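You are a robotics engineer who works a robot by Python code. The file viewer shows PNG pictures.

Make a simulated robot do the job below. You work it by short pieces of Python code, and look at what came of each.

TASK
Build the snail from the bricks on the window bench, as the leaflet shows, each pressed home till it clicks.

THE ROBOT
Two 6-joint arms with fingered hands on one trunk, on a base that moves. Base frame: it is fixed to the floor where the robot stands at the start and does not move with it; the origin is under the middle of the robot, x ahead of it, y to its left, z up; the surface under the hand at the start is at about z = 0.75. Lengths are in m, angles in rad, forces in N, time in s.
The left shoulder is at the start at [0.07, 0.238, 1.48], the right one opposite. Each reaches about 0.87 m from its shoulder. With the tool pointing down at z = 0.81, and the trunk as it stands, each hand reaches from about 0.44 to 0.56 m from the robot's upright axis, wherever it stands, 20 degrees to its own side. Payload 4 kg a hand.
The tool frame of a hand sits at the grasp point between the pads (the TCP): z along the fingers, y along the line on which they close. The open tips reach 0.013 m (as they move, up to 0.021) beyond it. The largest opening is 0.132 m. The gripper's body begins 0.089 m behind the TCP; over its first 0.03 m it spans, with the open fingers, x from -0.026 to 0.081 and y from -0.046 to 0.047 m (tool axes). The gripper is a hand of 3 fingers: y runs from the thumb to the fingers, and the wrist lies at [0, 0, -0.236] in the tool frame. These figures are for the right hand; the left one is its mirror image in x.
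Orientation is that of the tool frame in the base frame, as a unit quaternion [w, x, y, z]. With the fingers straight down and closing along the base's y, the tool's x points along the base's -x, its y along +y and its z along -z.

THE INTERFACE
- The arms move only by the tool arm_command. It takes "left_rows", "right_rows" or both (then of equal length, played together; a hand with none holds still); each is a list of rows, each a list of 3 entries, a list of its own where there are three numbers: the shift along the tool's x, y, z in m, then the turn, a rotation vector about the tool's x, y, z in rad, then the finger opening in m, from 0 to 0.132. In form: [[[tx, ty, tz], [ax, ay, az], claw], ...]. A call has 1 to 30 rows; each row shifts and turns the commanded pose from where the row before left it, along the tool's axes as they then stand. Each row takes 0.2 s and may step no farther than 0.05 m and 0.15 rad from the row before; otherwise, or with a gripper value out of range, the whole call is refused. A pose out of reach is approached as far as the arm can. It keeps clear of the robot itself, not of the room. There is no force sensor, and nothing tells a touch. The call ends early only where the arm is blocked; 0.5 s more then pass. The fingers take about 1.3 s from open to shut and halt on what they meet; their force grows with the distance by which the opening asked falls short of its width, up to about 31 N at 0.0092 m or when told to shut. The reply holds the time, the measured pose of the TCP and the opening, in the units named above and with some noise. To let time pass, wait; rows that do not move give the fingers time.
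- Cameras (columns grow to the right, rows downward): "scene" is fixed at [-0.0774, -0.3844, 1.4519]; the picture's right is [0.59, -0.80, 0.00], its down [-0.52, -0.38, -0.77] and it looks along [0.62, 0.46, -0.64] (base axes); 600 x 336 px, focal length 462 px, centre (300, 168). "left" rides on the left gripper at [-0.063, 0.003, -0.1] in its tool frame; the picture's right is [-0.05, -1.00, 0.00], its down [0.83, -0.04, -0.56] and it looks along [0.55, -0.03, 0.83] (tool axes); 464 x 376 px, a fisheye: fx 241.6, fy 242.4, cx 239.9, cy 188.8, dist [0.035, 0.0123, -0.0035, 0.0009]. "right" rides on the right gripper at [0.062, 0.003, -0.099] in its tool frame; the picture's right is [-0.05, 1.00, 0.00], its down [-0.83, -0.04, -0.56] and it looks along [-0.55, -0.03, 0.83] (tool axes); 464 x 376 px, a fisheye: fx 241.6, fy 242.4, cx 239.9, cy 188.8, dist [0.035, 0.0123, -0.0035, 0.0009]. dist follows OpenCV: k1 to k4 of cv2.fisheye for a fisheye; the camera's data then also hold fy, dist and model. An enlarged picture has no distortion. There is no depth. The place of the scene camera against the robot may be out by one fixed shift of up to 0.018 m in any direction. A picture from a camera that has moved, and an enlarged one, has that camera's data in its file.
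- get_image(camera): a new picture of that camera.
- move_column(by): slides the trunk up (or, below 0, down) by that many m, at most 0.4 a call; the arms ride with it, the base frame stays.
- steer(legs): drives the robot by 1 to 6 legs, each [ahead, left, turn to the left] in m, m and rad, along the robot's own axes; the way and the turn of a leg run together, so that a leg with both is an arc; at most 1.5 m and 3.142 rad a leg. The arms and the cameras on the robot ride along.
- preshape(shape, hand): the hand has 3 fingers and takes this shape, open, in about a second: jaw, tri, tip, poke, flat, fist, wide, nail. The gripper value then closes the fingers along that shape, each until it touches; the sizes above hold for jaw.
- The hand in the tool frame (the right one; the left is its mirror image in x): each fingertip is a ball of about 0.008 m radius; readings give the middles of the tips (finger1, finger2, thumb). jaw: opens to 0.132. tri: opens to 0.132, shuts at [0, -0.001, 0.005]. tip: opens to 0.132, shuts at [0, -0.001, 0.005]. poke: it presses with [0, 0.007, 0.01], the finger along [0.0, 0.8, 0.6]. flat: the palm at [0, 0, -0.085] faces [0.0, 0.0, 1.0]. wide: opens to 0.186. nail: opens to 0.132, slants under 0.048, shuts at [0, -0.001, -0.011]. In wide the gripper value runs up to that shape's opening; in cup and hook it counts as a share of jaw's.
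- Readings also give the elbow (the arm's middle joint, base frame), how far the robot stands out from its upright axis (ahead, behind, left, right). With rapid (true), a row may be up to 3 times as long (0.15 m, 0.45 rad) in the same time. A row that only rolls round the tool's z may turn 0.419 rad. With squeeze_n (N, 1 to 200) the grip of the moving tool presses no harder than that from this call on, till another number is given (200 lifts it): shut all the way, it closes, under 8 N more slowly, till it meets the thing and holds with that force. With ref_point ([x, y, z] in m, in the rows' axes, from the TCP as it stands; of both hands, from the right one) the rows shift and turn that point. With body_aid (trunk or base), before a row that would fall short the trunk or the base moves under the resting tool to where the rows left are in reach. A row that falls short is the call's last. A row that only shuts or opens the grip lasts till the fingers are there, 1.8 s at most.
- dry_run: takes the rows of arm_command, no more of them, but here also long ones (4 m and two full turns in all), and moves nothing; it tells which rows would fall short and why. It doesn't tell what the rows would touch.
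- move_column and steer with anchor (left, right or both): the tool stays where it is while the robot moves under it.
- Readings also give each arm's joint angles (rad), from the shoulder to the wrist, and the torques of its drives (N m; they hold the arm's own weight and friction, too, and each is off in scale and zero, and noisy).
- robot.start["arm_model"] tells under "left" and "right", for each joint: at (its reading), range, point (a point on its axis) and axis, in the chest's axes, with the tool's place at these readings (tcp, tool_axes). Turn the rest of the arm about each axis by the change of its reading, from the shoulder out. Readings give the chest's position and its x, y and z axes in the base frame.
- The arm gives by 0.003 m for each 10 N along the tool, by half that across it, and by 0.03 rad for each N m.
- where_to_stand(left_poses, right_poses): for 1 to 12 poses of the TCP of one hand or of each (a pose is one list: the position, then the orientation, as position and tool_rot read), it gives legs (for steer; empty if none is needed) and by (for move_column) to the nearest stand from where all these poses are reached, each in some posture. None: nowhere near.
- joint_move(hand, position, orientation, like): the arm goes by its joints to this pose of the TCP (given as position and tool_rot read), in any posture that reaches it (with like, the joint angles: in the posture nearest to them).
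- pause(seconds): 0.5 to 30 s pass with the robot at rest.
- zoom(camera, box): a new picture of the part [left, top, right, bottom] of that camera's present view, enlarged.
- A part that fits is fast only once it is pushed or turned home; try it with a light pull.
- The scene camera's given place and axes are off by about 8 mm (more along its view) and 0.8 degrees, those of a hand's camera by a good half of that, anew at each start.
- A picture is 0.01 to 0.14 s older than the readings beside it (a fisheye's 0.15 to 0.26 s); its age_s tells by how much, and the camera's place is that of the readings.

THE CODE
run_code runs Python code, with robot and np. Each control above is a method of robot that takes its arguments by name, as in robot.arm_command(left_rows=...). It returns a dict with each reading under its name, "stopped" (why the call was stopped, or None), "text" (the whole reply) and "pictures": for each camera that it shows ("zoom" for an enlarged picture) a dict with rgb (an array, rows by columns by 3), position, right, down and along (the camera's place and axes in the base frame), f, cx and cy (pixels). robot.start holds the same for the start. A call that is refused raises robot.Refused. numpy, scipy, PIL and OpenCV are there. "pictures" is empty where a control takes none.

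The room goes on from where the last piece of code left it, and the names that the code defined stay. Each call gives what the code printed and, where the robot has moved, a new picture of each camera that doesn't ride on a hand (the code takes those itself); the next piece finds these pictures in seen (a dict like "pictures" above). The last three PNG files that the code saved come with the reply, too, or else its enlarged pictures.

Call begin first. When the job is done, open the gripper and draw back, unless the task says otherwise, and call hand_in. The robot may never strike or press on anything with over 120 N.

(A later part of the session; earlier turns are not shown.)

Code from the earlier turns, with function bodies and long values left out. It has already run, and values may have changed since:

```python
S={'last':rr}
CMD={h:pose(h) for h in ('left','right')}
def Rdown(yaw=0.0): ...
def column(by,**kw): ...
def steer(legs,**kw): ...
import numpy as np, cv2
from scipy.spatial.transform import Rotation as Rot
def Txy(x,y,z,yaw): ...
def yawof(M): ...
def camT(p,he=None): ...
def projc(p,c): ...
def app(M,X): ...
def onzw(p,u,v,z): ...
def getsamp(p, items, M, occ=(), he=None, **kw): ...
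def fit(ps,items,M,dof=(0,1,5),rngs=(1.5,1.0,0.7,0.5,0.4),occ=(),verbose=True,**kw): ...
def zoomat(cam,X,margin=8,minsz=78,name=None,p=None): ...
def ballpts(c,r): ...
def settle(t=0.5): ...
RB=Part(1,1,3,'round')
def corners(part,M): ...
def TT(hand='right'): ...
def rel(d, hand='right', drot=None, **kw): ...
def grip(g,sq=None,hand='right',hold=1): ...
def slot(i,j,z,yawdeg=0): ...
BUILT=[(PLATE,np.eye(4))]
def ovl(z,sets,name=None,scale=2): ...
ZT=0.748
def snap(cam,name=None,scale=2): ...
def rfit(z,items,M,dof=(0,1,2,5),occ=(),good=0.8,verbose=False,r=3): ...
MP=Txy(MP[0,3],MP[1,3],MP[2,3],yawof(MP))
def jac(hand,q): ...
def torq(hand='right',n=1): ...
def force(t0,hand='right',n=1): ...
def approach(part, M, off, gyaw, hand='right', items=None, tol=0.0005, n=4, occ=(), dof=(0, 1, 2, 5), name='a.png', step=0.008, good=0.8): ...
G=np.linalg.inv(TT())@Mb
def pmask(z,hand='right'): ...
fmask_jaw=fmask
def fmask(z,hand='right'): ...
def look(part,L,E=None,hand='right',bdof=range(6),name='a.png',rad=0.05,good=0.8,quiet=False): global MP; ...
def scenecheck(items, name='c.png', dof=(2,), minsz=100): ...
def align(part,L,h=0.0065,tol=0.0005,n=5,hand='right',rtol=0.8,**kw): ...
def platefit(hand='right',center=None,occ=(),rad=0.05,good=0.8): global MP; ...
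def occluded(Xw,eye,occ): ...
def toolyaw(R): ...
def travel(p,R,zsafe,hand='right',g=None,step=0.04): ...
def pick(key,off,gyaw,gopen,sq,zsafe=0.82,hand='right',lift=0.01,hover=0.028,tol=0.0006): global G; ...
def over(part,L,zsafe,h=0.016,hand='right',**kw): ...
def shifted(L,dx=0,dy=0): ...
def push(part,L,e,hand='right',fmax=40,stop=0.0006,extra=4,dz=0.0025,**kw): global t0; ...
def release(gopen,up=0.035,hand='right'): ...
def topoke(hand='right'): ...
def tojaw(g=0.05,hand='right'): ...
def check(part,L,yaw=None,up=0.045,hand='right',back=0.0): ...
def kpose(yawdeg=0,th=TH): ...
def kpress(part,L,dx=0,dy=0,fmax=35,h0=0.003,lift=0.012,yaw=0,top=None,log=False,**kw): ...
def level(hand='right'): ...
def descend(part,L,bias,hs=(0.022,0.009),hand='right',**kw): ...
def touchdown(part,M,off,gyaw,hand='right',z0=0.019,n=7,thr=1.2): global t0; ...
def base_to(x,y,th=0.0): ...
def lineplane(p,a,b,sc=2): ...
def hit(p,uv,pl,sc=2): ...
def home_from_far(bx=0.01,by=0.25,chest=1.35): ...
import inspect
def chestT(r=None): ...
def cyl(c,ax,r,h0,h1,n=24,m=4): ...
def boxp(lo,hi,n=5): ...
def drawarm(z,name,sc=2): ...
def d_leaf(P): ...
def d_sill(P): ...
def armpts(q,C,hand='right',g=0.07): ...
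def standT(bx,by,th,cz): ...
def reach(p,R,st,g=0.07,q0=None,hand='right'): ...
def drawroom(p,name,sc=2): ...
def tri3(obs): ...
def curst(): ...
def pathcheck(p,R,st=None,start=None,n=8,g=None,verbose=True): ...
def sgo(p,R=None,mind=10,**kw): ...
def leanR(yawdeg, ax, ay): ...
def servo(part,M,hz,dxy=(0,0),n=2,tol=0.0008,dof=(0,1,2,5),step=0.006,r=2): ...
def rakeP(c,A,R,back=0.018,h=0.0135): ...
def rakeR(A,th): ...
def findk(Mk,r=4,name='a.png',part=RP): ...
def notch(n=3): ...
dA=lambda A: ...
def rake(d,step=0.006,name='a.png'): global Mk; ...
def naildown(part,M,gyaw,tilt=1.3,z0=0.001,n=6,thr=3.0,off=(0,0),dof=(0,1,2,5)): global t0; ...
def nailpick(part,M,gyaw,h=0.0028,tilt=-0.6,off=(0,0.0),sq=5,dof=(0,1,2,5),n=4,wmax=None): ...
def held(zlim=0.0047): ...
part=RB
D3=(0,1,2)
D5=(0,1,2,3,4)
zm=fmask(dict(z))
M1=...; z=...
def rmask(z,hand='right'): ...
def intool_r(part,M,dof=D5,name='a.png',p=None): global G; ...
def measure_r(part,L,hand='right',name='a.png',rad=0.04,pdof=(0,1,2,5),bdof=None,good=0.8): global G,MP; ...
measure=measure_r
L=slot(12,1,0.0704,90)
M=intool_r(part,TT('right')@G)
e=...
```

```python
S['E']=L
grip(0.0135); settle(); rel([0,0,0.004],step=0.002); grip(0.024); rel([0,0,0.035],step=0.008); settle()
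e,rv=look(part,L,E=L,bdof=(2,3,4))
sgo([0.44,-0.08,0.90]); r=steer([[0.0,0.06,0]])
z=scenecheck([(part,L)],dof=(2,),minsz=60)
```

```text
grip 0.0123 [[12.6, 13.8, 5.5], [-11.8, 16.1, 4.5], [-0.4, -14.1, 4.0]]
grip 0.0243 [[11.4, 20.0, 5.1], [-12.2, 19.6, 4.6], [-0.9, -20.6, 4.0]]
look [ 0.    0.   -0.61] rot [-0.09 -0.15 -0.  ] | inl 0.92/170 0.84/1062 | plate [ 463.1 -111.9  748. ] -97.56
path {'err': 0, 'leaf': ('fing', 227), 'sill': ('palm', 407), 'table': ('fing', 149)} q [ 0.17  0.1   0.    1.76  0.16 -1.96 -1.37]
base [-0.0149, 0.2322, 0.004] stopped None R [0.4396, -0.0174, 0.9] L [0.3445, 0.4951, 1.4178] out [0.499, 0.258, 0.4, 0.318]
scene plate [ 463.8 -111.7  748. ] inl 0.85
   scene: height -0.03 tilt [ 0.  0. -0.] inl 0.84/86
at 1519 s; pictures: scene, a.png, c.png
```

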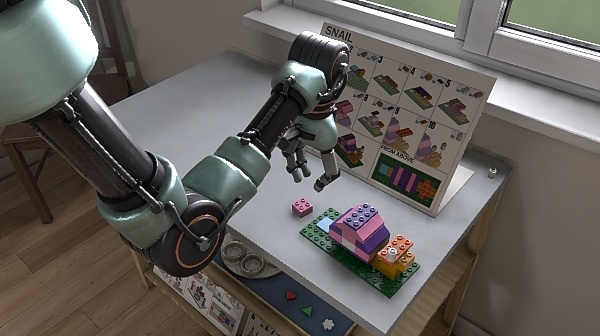

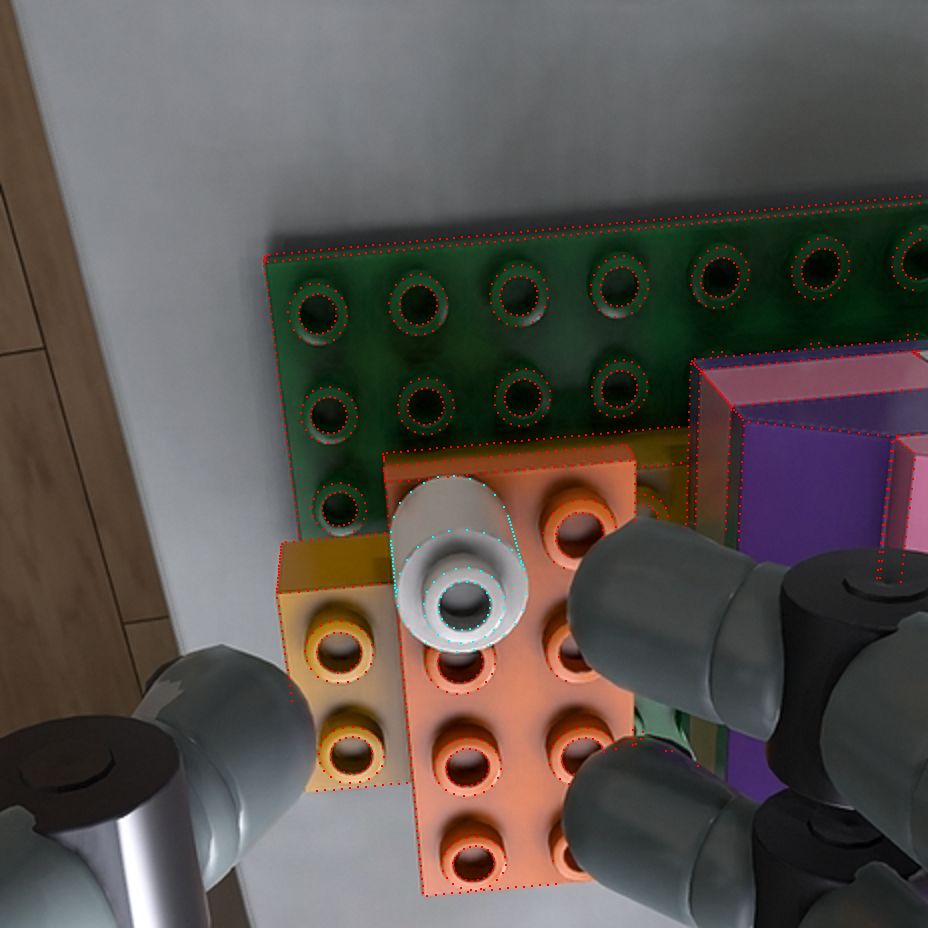

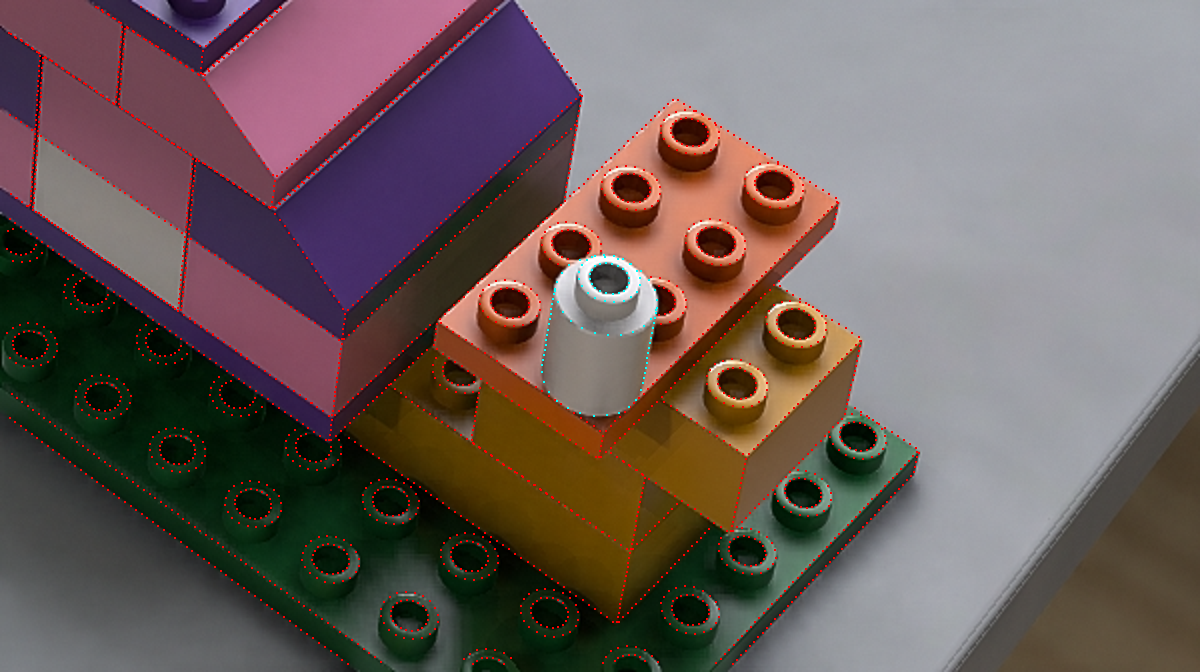

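```python
BUILT.append((part,L))
ps=snap('scene'); c=onzw(ps,492.6,169.0,ZT+0.0232); print(c)
pt=np.array([0.845,-0.26,ZT+0.0205])
def azR(az,th,dyaw=0):
    a=np.radians(az); t=np.tan(np.radians(th))
    return leanR(az-180+dyaw,np.degrees(np.arctan(-t*np.cos(a))),np.degrees(np.arctan(t*np.sin(a))))
for az,th in [(214,15),(205,18),(210,20),(200,22)]:
    for st in [(0.025,-0.12,0.35,1.13),(0.02,-0.18,0.6,1.15)]:
        q,er,a,b,cc=reach(pt,azR(az,th),st,g=0.028); print(az,th,st,np.round(q,2),'err %.1f'%(er*1000),a,b,cc)
```

```text
[ 0.8248 -0.2459  0.7712]
214 15 (0.025, -0.12, 0.35, 1.13) [ 1.21  0.3   0.    0.26  0.24 -1.27 -2.13] err 0.0 ('wrist', 33) ('palm', 5) ('fing', 34)
214 15 (0.02, -0.18, 0.6, 1.15) [ 0.79  0.55  0.    0.84  0.47 -1.46 -1.92] err 0.0 ('wrist', 37) ('palm', 5) ('fing', 34)
205 18 (0.025, -0.12, 0.35, 1.13) [ 1.02  0.3   0.    0.62  0.26 -1.36 -1.91] err 0.0 ('wrist', 31) ('palm', 11) ('fing', 33)
205 18 (0.02, -0.18, 0.6, 1.15) [ 0.71  0.56  0.    0.97  0.46 -1.44 -1.72] err 0.0 ('wrist', 24) ('palm', 11) ('fing', 33)
210 20 (0.025, -0.12, 0.35, 1.13) [ 0.98  0.32  0.    0.67  0.32 -1.36 -2.  ] err 0.0 ('wrist', 38) ('palm', 14) ('fing', 32)
210 20 (0.02, -0.18, 0.6, 1.15) [ 0.68  0.58  0.    1.    0.53 -1.41 -1.8 ] err 0.0 ('wrist', 33) ('palm', 14) ('fing', 32)
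200 22 (0.025, -0.12, 0.35, 1.13) [ 0.91  0.31  0.    0.8   0.27 -1.36 -1.79] err 0.0 ('wrist', 26) ('palm', 21) ('fing', 31)
200 22 (0.02, -0.18, 0.6, 1.15) [ 0.63  0.57  0.    1.08  0.46 -1.39 -1.58] err 0.0 ('wrist', 20) ('palm', 21) ('fing', 31)
at 1519 s; pictures: none, as the robot has not moved
```

```python
sgo([0.46,-0.03,0.915],Rdown(np.radians(0)))
base_to(-0.02,-0.12,0.0)
base_to(-0.02,-0.12,0.35)
base_to(0.02,-0.12,0.35)
R=azR(208,18)
sgo([0.68,-0.32,0.97],R)
column(1.24-S['last']['chest position'][2])
pA=snap('right'); drawroom(pA,'a.png')
sgo([0.76,-0.29,0.81],R)
column(1.15-S['last']['chest position'][2],anchor='right')
pB=snap('right'); drawroom(pB,'b.png')
```

```text
path {'err': 0, 'leaf': ('fing', 229), 'sill': ('palm', 400), 'table': ('fing', 172)} q [ 0.23  0.08  0.    1.74  0.08 -1.97 -1.55]
base [-0.025, -0.1156, 0.008] stopped None R [0.4533, -0.3819, 0.9152] L [0.3411, 0.1439, 1.4185] out [0.514, 0.257, 0.398, 0.33]
base [-0.013, -0.121, 0.351] stopped None R [0.5207, -0.2091, 0.9162] L [0.236, 0.2474, 1.4183] out [0.515, 0.269, 0.398, 0.329]
base [0.0162, -0.1259, 0.342] stopped None R [0.5553, -0.2082, 0.9144] L [0.2713, 0.2465, 1.4191] out [0.516, 0.26, 0.398, 0.329]
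path {'err': 0, 'leaf': ('fing', 108), 'sill': ('fing', 185), 'table': ('fing', 192)} q [ 0.32  0.54  0.    1.61  0.59 -1.62 -1.69]
chest [0.0185, -0.1195, 1.2404] stopped None R [0.6766, -0.3195, 0.8547] L [0.2685, 0.2454, 1.3005]
path {'err': 0, 'leaf': ('palm', 40), 'sill': ('fing', 88), 'table': ('fing', 74)} q [ 0.61  0.36  0.    1.1   0.39 -1.43 -1.88]
chest [0.019, -0.1205, 1.1514] stopped None R [0.7593, -0.291, 0.8099] L [0.2692, 0.2469, 1.2085]
at 1534 s; pictures: scene, a.png, b.png
```

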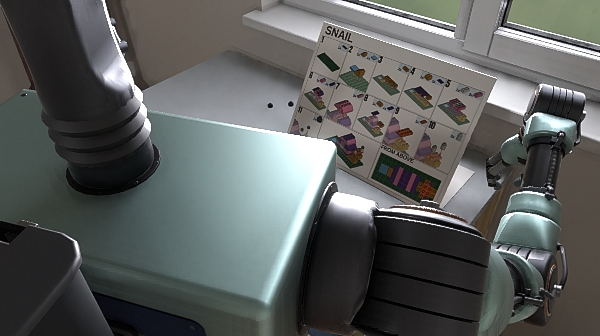

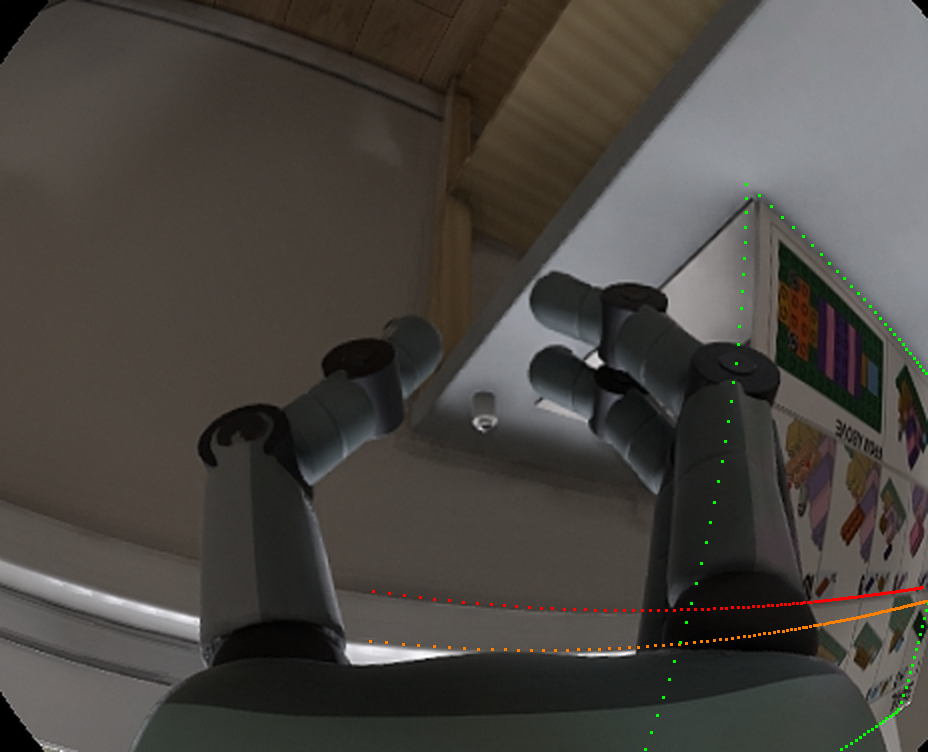

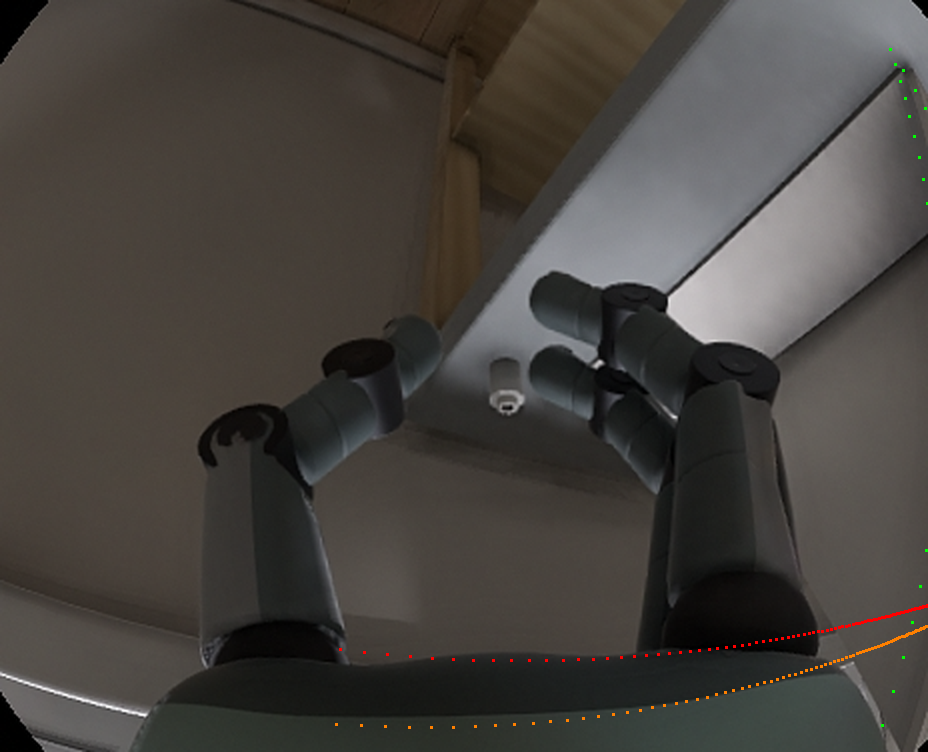

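```python
c=onzw(pB,507.5/2,408.5/2,ZT+0.0232); print(c, tri3([(pA,485.5/2,426/2),(pB,507.5/2,408.5/2)]))
Mw=Txy(c[0],c[1],ZT,np.radians(28))
z=zoomat('right',corners(RB,Mw),margin=16); M=rfit(z,RB,Mw,r=5,dof=(0,1)); ovl(z,[(RB,M)],'a.png'); print(M[:3,3],fit.q['inl'],fit.q['n'])
M[2,3]=ZT; Mw=M
print('bench edge',onzw(pB,445/2,360/2,ZT),onzw(pB,560/2,207/2,ZT))
for az,th in [(214,13),(210,15),(208,18)]:
    for dz in (0,0.02):
        q,er,a,b,cc=reach(Mw[:3,3]+[0,0,0.0205+dz],azR(az,th),curst(),g=0.028); print(az,th,dz,np.round(q,2),'err %.1f'%(er*1000),a,b,cc)
```

```text
[ 0.8271 -0.2461  0.7712] (array([ 0.812 , -0.2548,  0.7832]), [np.float64(0.1), np.float64(0.1)])
[ 0.8269 -0.2462  0.748 ] 0.8372093023255814 86
bench edge [ 0.833  -0.2744  0.748 ] [ 0.7406 -0.2692  0.748 ]
214 13 0 [ 1.22  0.25  0.    0.19  0.2  -1.21 -2.1 ] err 3.3 ('wrist', 15) ('palm', 24) ('fing', 35)
214 13 0.02 [ 1.26  0.25  0.    0.19  0.19 -1.26 -2.09] err 0.2 ('wrist', 13) ('palm', 19) ('fing', 55)
210 15 0 [ 1.11  0.25  0.    0.4   0.22 -1.28 -2.  ] err 0.0 ('wrist', 15) ('palm', 24) ('fing', 34)
210 15 0.02 [ 1.09  0.26  0.    0.5   0.22 -1.37 -1.98] err 0.0 ('wrist', 13) ('palm', 24) ('fing', 54)
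208 18 0 [ 0.99  0.26  0.    0.61  0.25 -1.32 -1.94] err 0.0 ('wrist', 17) ('palm', 30) ('fing', 33)
208 18 0.02 [ 0.99  0.27  0.    0.67  0.25 -1.39 -1.93] err 0.0 ('wrist', 14) ('palm', 30) ('fing', 53)
at 1534 s; pictures: a.png
```

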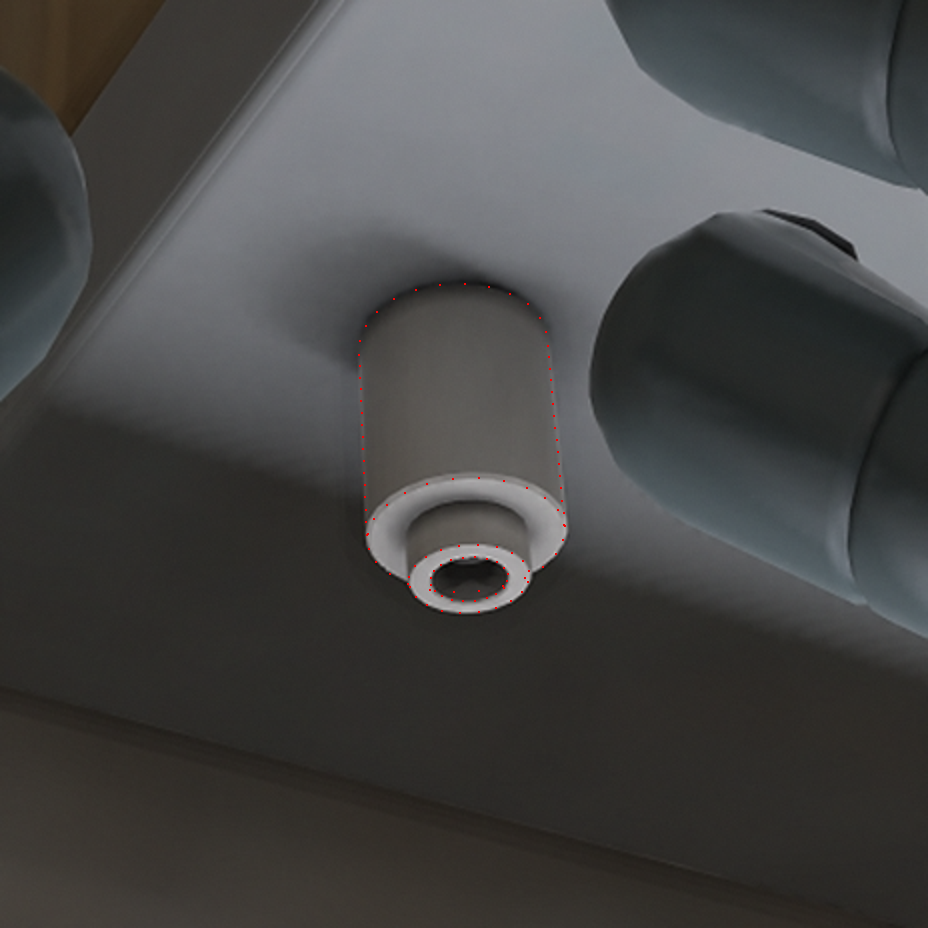

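```python
part=RB; R=azR(214,15); VC=np.array([0,0.0027,0.0047])
column(1.12-S['last']['chest position'][2],anchor='right')
grip(0.026)
def vpose(M,h): return M[:3,3]+[0,0,h]-R@VC
sgo(vpose(Mw,0.040)+[-0.004,-0.004,0],R,step=0.015)
t0=torq(n=2)
M=Mw
for k,h in enumerate((0.034,0.024,0.0158,0.0158,0.0158,0.0158)):
    z=rmask(zoomat('right',corners(part,M),margin=10)); M=rfit(z,part,M,dof=D3,good=0.7)
    d=vpose(M,h)-TT('right')[:3,3]; print('to go',np.round(d*1000,1),'part',np.round(M[:3,3]*1000,1),'inl %.2f/%d'%(fit.q['inl'],fit.q['n']),force(t0).round(1))
    if (k>2 and np.abs(d).max()<0.0006) or k==5: break
    rel(d if k<3 else 0.8*d,step=0.005); settle()
    if S['bad']: raise RuntimeError('short')
ovl(z,[(part,M)],'a.png'); p=snap('right'); drawroom(p,'b.png')
```

```text
chest [0.0183, -0.1212, 1.1186] stopped None R [0.7604, -0.2903, 0.8089] L [0.2678, 0.2464, 1.1765]
grip 0.0257 [[12.2, 20.4, 4.9], [-11.2, 20.7, 5.3], [0.2, -22.3, 3.6]]
path {'err': 0, 'leaf': ('wrist', 22), 'sill': ('palm', 25), 'table': ('fing', 58)} q [ 1.07  0.28  0.    0.65  0.25 -1.5  -2.04]
to go [ 4.6  4.4 -5.4] part [ 827.3 -246.3  747.7] inl 0.89/85 [ 0.1  0.1 -0.2]
to go [  0.4  -0.2 -11.5] part [ 827.3 -245.9  747. ] inl 0.84/85 [-0.2  0.1  0.5]
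to go [ 0.2 -0.3 -8.4] part [ 826.6 -244.9  747.4] inl 0.86/85 [-0.2 -0.3  0. ]
to go [-0.3 -0.1 -0.2] part [ 826.3 -245.4  746.9] inl 0.92/85 [-0.1  0.1  0.7]
at 1542 s; pictures: scene, a.png, b.png
```

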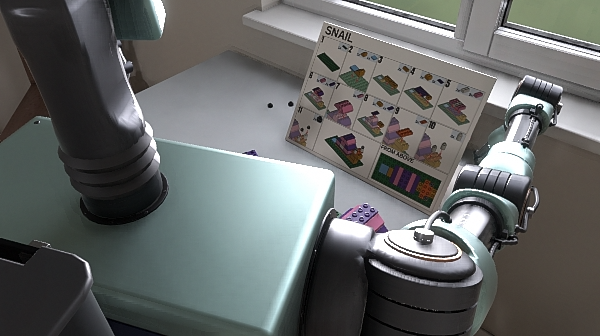

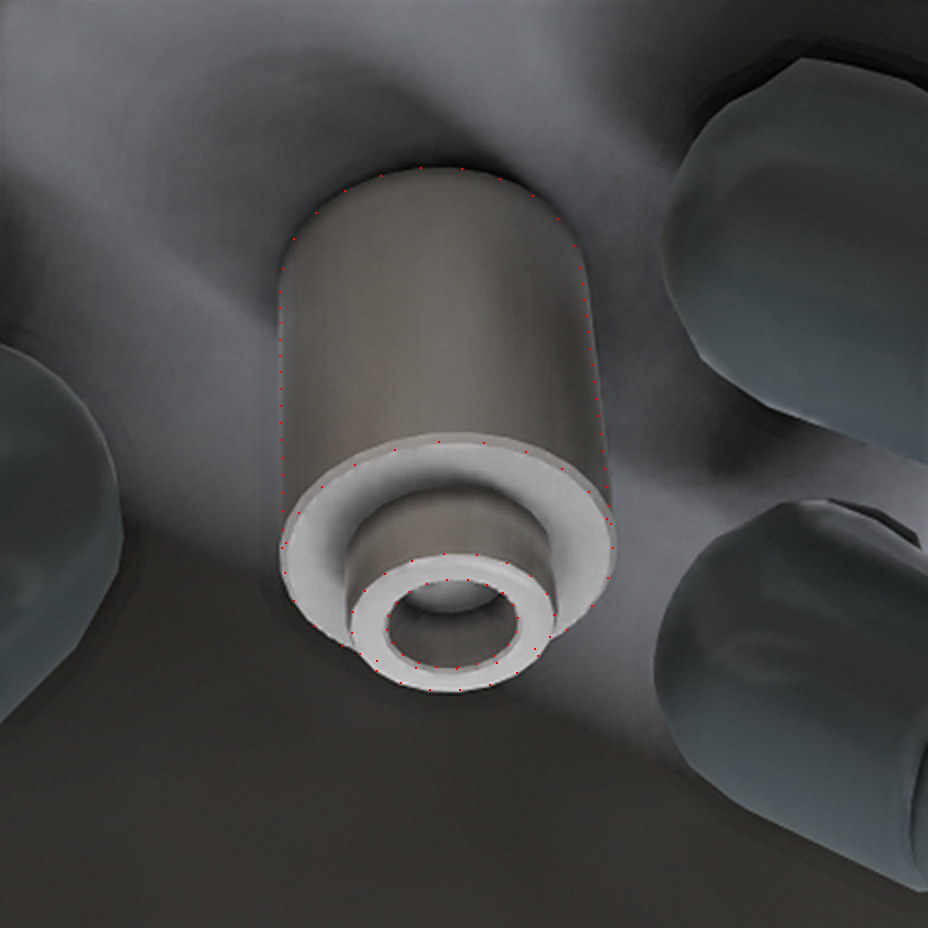

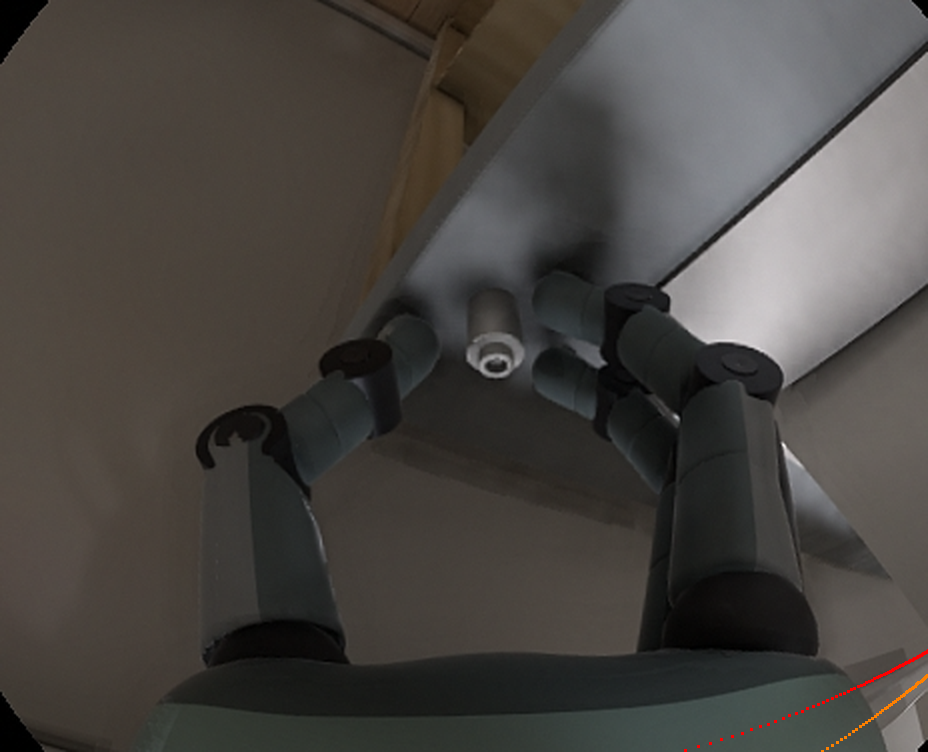

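```python
grip(0.0,5); settle(); M=intool_r(part,M,name='c.png')
rel([0,0,0.004],step=0.002); settle(); M=intool_r(part,TT('right')@G)
r=robot.pause(seconds=2); S['last']=r; M=intool_r(part,TT('right')@G); print(r['right_fingertips'],np.degrees(M[:2,2]))
```

```text
grip 0.0082 [[12.2, 11.7, 4.9], [-11.7, 10.0, 5.1], [0.1, -12.2, 3.5]]
in tool [ 3.84  2.4  19.74] tilt [-12.3   1.7] world [ 826.8 -245.7  747.4] inl 0.83/70 w 0.0075
in tool [ 3.51  2.39 20.02] tilt [-11.1   2.5] world [ 829.3 -246.3  750.6] inl 0.89/72 w 0.0076
in tool [ 3.55  2.39 19.95] tilt [-11.2   2.4] world [ 829.1 -246.3  750.6] inl 0.89/71 w 0.0076
[[0.013, 0.0113, 0.0053], [-0.0117, 0.01, 0.0051], [0.0001, -0.0122, 0.0035]] [-4.2577 -0.3643]
at 1547 s; pictures: scene, c.png, a.png
```

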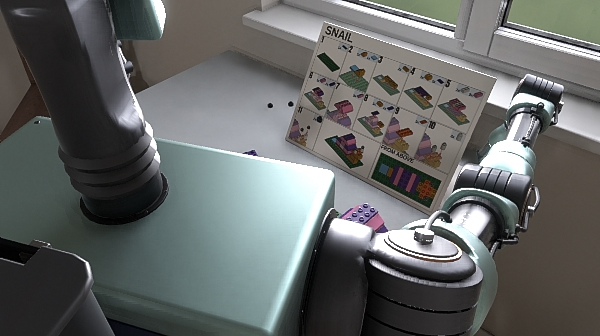

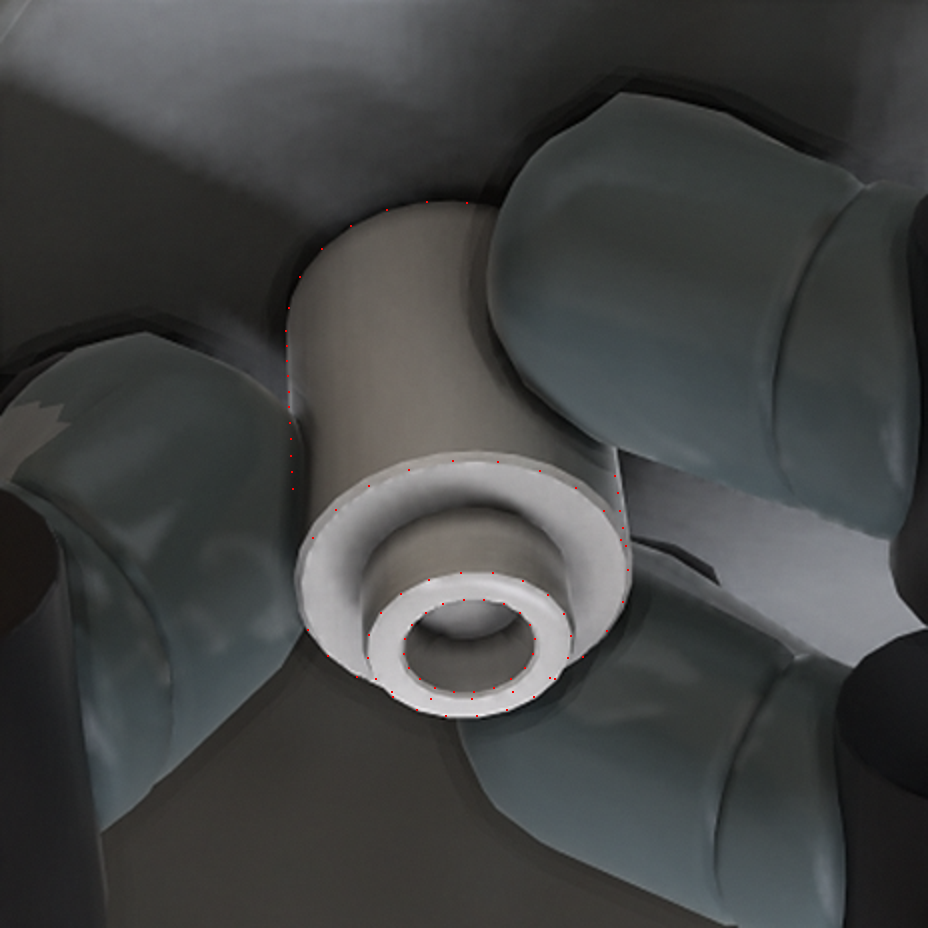

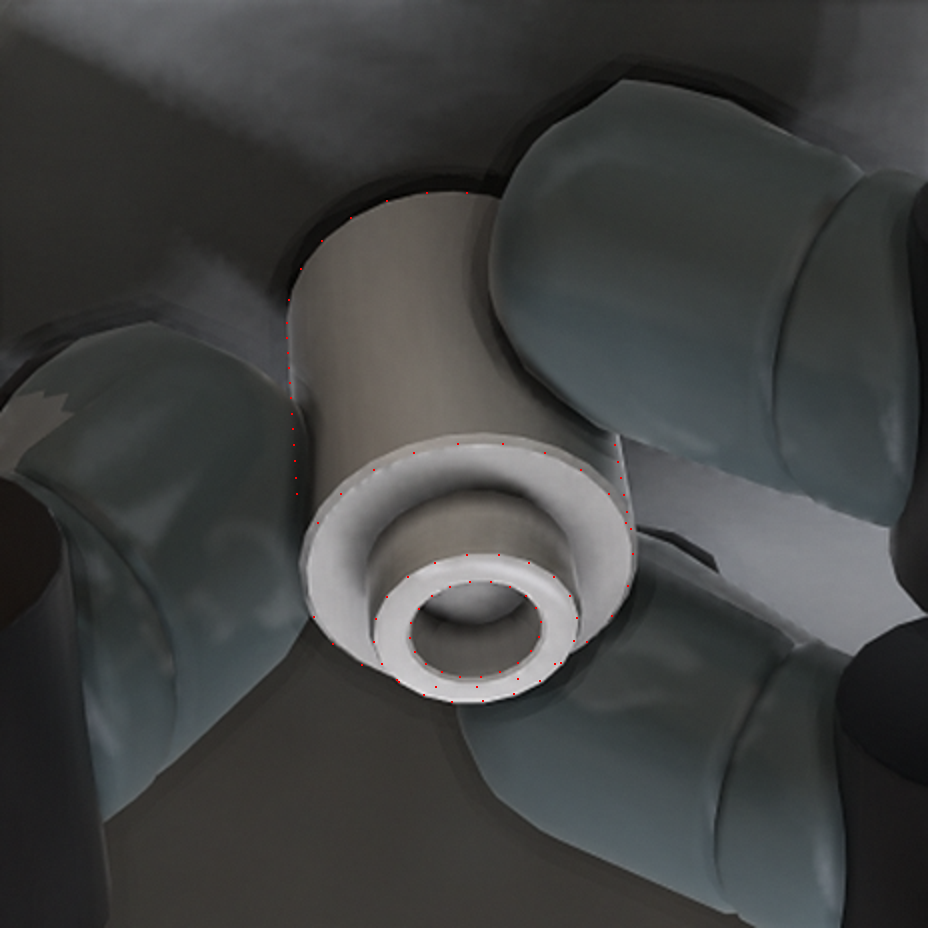

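```python
p0=CMD['right'][0].copy()
for az,th,y in [(214,15,-0.25),(250,20,-0.245),(255,22,-0.243),(260,25,-0.24)]:
    R2=azR(az,th); print(az,th)
    pathcheck([0.79,y,p0[2]+0.008],R2,g=0.008)
    pathcheck([0.64,y+0.008,p0[2]+0.008],R2,start=(np.array([0.79,y,p0[2]+0.008]),R2),g=0.008,n=14)
```

```text
214 15
path {'err': 0, 'leaf': ('wrist', 17), 'sill': ('palm', 26), 'table': ('fing', 38)} q [ 0.88  0.29  0.    0.96  0.3  -1.62 -1.98]
path {'err': 0, 'leaf': ('palm', 0), 'sill': ('palm', 69), 'table': ('fing', 45)} q [ 0.4   0.33  0.    1.78  0.41 -1.91 -1.72]
250 20
path {'err': 0, 'leaf': ('wrist', 26), 'sill': ('palm', 24), 'table': ('fing', 38)} q [ 0.97  0.34  0.    0.75  0.51 -1.6  -2.67]
path {'err': 0, 'leaf': ('fing', 8), 'sill': ('palm', 57), 'table': ('fing', 43)} q [ 0.42  0.44  0.    1.69  0.73 -1.84 -2.29]
255 22
path {'err': 0, 'leaf': ('wrist', 27), 'sill': ('palm', 23), 'table': ('fing', 37)} q [ 1.    0.35  0.    0.69  0.55 -1.58 -2.78]
path {'err': 0, 'leaf': ('fing', 9), 'sill': ('palm', 57), 'table': ('fing', 42)} q [ 0.42  0.46  0.    1.66  0.79 -1.82 -2.37]
260 25
path {'err': 0, 'leaf': ('wrist', 28), 'sill': ('palm', 23), 'table': ('fing', 37)} q [ 1.04  0.36  0.    0.6   0.61 -1.57 -2.9 ]
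path {'err': 0, 'leaf': ('fing', 11), 'sill': ('palm', 56), 'table': ('fing', 40)} q [ 0.42  0.49  0.    1.63  0.88 -1.79 -2.46]
at 1547 s; pictures: none, as the robot has not moved
```

```python
R2=azR(253,22)
sgo(p0+[-0.012,0,0.012],step=0.008)
sgo([0.785,-0.249,0.781],R2,step=0.01); M=intool_r(part,TT('right')@G,name=None)
sgo([0.70,-0.248,0.781],R2,step=0.012); M=intool_r(part,TT('right')@G,name=None)
column(1.22-S['last']['chest position'][2],anchor='right')
sgo([0.60,-0.243,0.781],R2,step=0.012); M=intool_r(part,TT('right')@G)
p=snap('right'); drawroom(p,'b.png')
```

```text
path {'err': 0, 'leaf': ('wrist', 20), 'sill': ('palm', 22), 'table': ('fing', 38)} q [ 1.03  0.28  0.    0.7   0.27 -1.52 -2.03]
path {'err': 0, 'leaf': ('wrist', 24), 'sill': ('palm', 34), 'table': ('fing', 43)} q [ 0.95  0.37  0.    0.78  0.57 -1.61 -2.72]
in tool [ 3.47  2.45 19.96] tilt [-11.    2.1] world [ 782.8 -244.8  761.3] inl 0.83/71 w 0.0076
path {'err': 0, 'leaf': ('fing', 17), 'sill': ('palm', 63), 'table': ('fing', 43)} q [ 0.59  0.44  0.    1.39  0.73 -1.78 -2.49]
in tool [ 3.84  2.26 20.32] tilt [-12.6   3.2] world [ 701.  -242.3  761.4] inl 0.85/72 w 0.0066
chest [0.019, -0.1193, 1.2161] stopped None R [0.7009, -0.2465, 0.7801] L [0.2686, 0.2478, 1.2775]
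path {'err': 0, 'leaf': ('fing', 19), 'sill': ('palm', 148), 'table': ('fing', 42)} q [ 0.18  0.45  0.    1.69  0.75 -1.6  -2.4 ]
in tool [ 3.45  2.16 20.38] tilt [-11.2   2.9] world [ 599.2 -239.3  761.2] inl 0.86/70 w 0.0067
at 1558 s; pictures: scene, a.png, b.png
```

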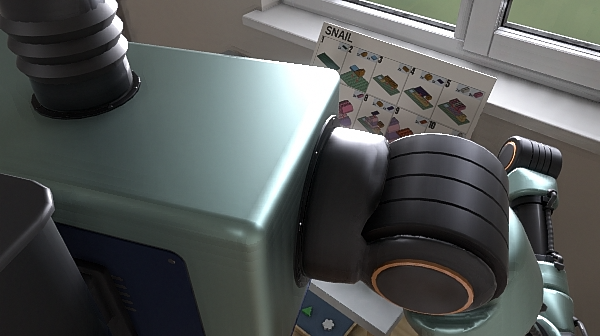

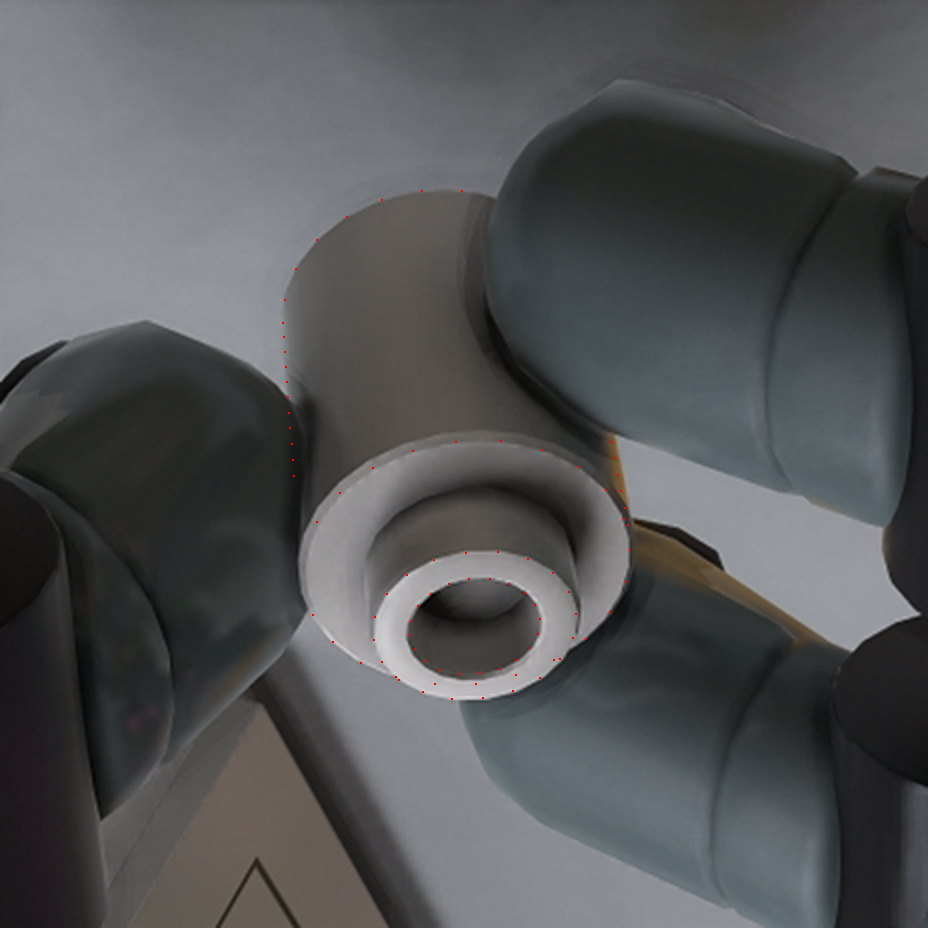

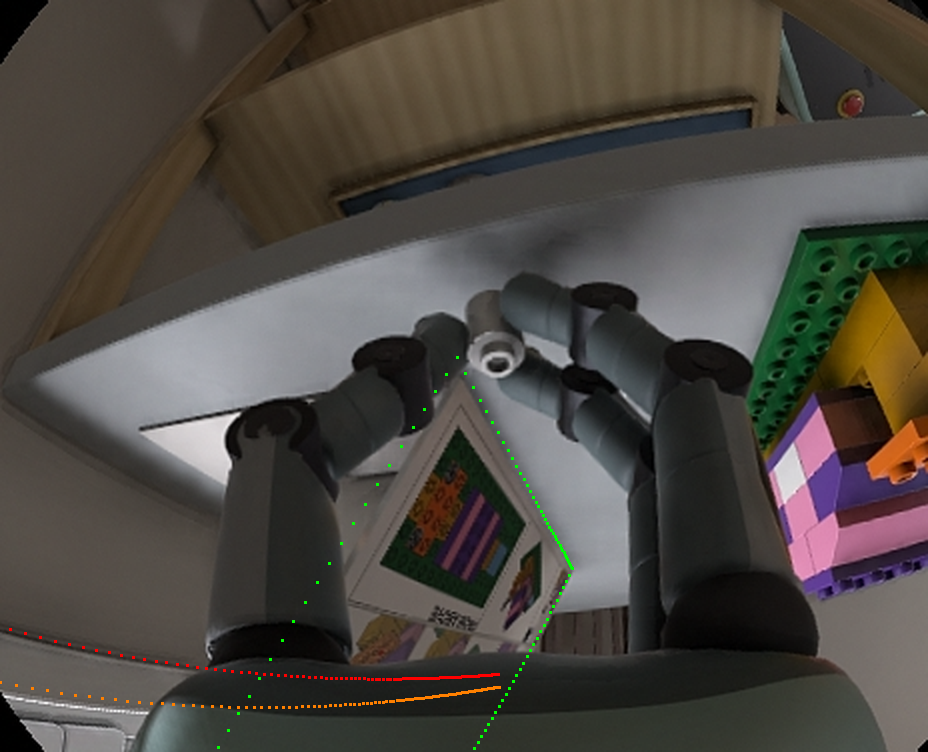

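```python
r=steer([[0.02,0.09,0]],anchor='right')
column(1.30-S['last']['chest position'][2],anchor='right')
M=intool_r(part,TT('right')@G,name=None)
Rv=Rdown(np.radians(70)); zz=Rv@G[:3,2]; v=np.cross(zz,[0,0,1.]); Rs=Rot.from_rotvec(v/np.linalg.norm(v)*np.arcsin(np.linalg.norm(v))).as_matrix()@Rv
tgt=np.array([0.568,-0.195,ZT])
sgo(tgt+[0,0,0.008]-Rs@G[:3,3],Rs,step=0.012)
t0=torq(n=2)
for k in range(6):
    M=intool_r(part,TT('right')@G,name=None); F=force(t0,n=2); print(np.degrees(M[:2,2]).round(1),F.round(1))
    if F[2]>1.2 and k>0: break
    v=np.cross(M[:3,2],[0,0,1.])
    rel([0,0,-max(0.0008,M[2,3]-ZT-0.0008)],drot=v if k==0 else None,step=0.003); settle()
M=intool_r(part,TT('right')@G)
```

```text
base [0.0043, -0.0293, 0.344] stopped None R [0.6011, -0.2456, 0.7821] L [0.2595, 0.3376, 1.2778] out [0.532, 0.249, 0.398, 0.545]
chest [0.0071, -0.0292, 1.2975] stopped None R [0.601, -0.2447, 0.7821] L [0.258, 0.3391, 1.3611]
in tool [ 3.35  2.17 20.33] tilt [-10.6   2.9] world [ 600.3 -239.7  762. ] inl 0.86/70 w 0.0067
path {'err': 0, 'leaf': ('fing', 26), 'sill': ('palm', 239), 'table': ('fing', 42)} q [ 0.15  0.4   0.    1.49  0.58 -1.57 -2.47]
in tool [ 3.18  2.12 20.3 ] tilt [-9.7  3.2] world [ 567.6 -194.8  755.2] inl 0.83/70 w 0.0067
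[-0.2 -0.7] [0.2 0.  0.2]
in tool [ 3.18  2.08 20.25] tilt [-9.6  3.3] world [ 568.5 -195.4  750.5] inl 0.83/70 w 0.0067
[-0.3  0. ] [-0.1  0.   0.6]
in tool [ 3.2  2.1 20.2] tilt [-9.6  3.2] world [ 567.2 -194.4  747.4] inl 0.80/70 w 0.0067
[-0.3 -0. ] [-0.3 -0.2  0.9]
in tool [ 3.1   2.11 20.2 ] tilt [-9.7  3.1] world [ 569.2 -194.7  748.2] inl 0.83/70 w 0.0067
[-0.2  0. ] [0.1 0.  0.7]
in tool [ 3.12  2.13 20.11] tilt [-9.5  3. ] world [ 569.1 -194.8  748.3] inl 0.80/70 w 0.0067
[-0.1 -0.1] [-0.1 -0.4  1.7]
in tool [ 3.12  2.13 20.15] tilt [-9.6  3. ] world [ 569.1 -194.7  747.9] inl 0.79/70 w 0.0067
at 1572 s; pictures: scene, a.png
```

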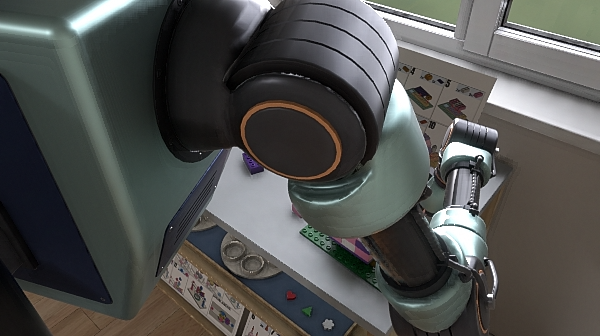

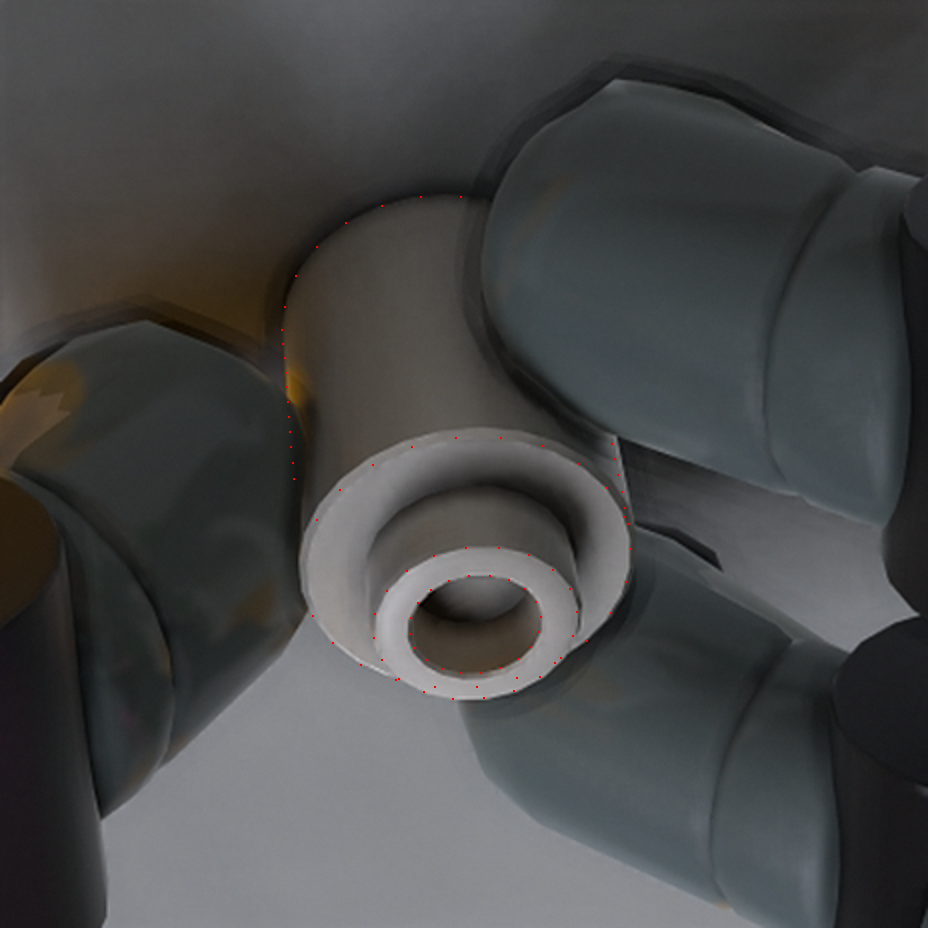

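```python
grip(0.014); grip(0.028); settle(); rel([0,0,0.012],step=0.004); settle()
Mw=Txy(M[0,3],M[1,3],ZT,np.radians(70))
off=np.array([0,-0.0027,0.0213])
M=approach(part,Mw,off+[0,0,0.012],0.0,n=1,tol=0.001,dof=D3)
M=approach(part,M,off,0.0,n=4,tol=0.0005,dof=D3)
grip(0.0,7); settle(); M=intool_r(part,M)
rel([0,0,0.008],step=0.004); settle(); M=intool_r(part,TT('right')@G)
r=robot.pause(seconds=1); S['last']=r; M=intool_r(part,TT('right')@G); print(r['right_fingertips'])
```

```text
grip 0.0136 [[12.2, 14.4, 4.6], [-11.2, 15.1, 4.4], [0.5, -16.0, 4.5]]
grip 0.0269 [[12.3, 21.6, 4.5], [-11.7, 22.2, 4.9], [-0.2, -23.7, 3.9]]
  to go [-0.2 -0.5  2.3] [-10.2   0.7  -1.8] inl 0.85/85
  to go [ 0.1 -0.5 -0.1] [-0.1  0.1 -0.2] inl 0.88/86
  to go [  0.1  -0.6 -12.1] [-0.1  0.1 -0.2] inl 0.88/86
  to go [-0.7 -0.1 -0.1] [-0.1  0.1  0.2] inl 0.87/86
  to go [-0.3  0.4  0.5] [-0.1 -0.1 -0.2] inl 0.87/85
  to go [ 0.4  0.4 -0.4] [-0.1  0.1  0.2] inl 0.91/86
grip 0.0064 [[11.4, 9.7, 4.9], [-12.7, 9.5, 4.3], [0.5, -11.5, 4.3]]
in tool [-0.27  2.77 21.59] tilt [0.1 1.4] world [ 567.  -195.4  746.8] inl 0.83/60 w 0.006
in tool [-0.15  2.82 21.35] tilt [-0.   1.4] world [ 566.3 -195.1  755.5] inl 0.85/60 w 0.006
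in tool [-0.12  2.83 21.29] tilt [-0.   1.4] world [ 566.3 -195.   755.6] inl 0.83/60 w 0.006
[[0.0114, 0.0097, 0.0049], [-0.0127, 0.0095, 0.0043], [0.0005, -0.0115, 0.0043]]
at 1585 s; pictures: scene, a.png
```

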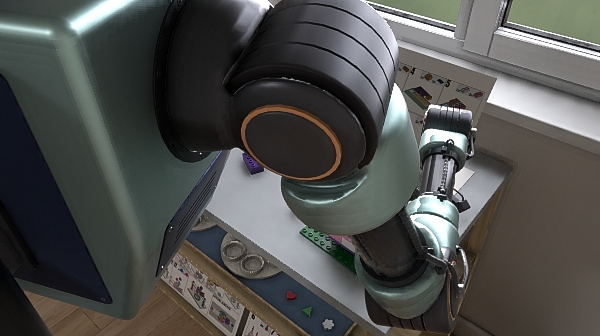

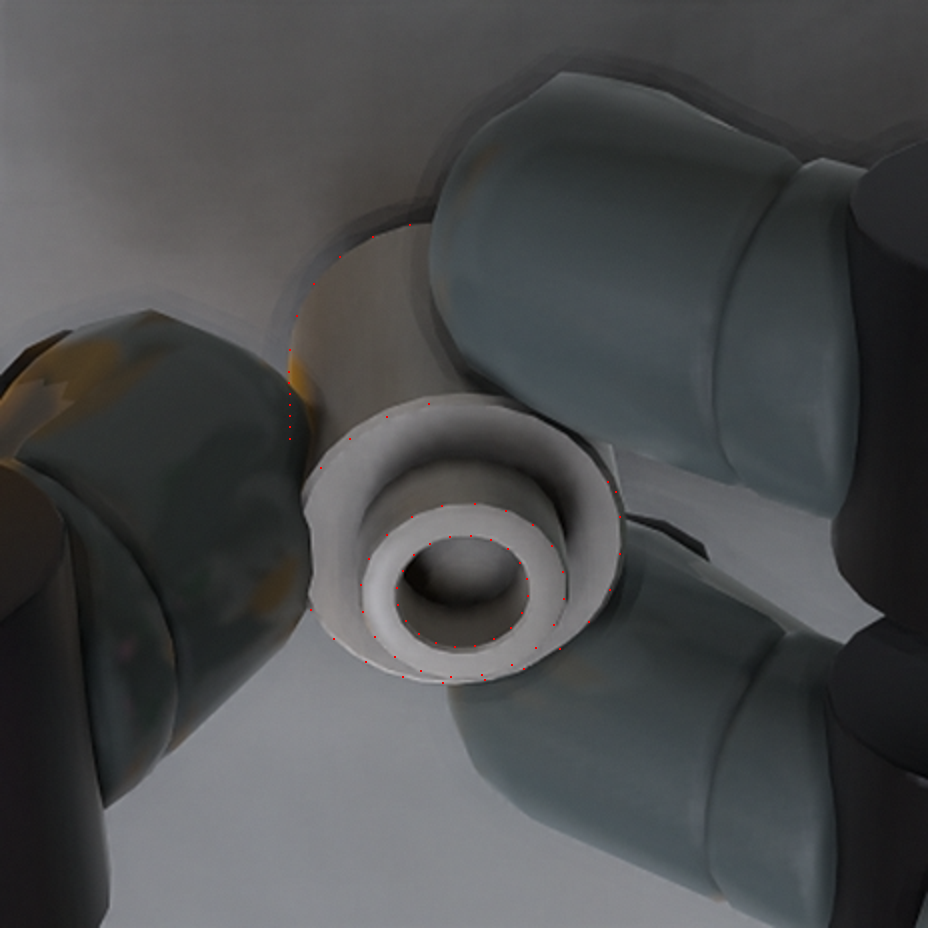

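```python
sgo([0.565,-0.195,0.82],step=0.015)
column(1.36-S['last']['chest position'][2])
sgo([0.55,-0.19,0.885],Rdown(np.radians(5)))
b=S['last']['robot x, y, heading']; d=Rot.from_euler('z',-b[2]).apply([0.0-b[0],0.14-b[1],0])
r=steer([[float(d[0]),float(d[1]),0],[0,0,float(-b[2])]],anchor='right')
M=intool_r(part,TT('right')@G)
L=slot(12,4,0.0704,90)
e,rv=over(part,L,0.875,h=0.014)
```

```text
path {'err': 0, 'leaf': ('fing', 36), 'sill': ('palm', 262), 'table': ('fing', 54)} q [ 0.2   0.31  0.    1.62  0.32 -1.82 -2.4 ]
chest [0.0064, -0.0288, 1.3614] stopped None R [0.5668, -0.1946, 0.8834] L [0.2583, 0.3385, 1.424]
path {'err': 0, 'leaf': ('fing', 91), 'sill': ('fing', 269), 'table': ('fing', 156)} q [ 0.17  0.3   0.    1.68  0.31 -1.84 -1.28]
base [0.0027, 0.1387, 0.015] stopped None R [0.5506, -0.1871, 0.885] L [0.3603, 0.4044, 1.4247] out [0.587, 0.265, 0.4, 0.391]
in tool [-0.01  2.48 21.61] tilt [-0.7  3. ] world [ 550.3 -184.7  863.4] inl 0.85/55 w 0.0054
tool yaw -7.7 [ 0.4747 -0.206   0.8397]
err [ 0.01 -1.99 14.92] rot [-0.14  0.03 -0.32] | inl 0.86/56 0.91/609 | plate [ 463.3 -112.4  747.7] -97.54 | G [ 0.3  2.5 21.1] [-0.7  2.9]
at 1601 s; pictures: scene, a.png
```

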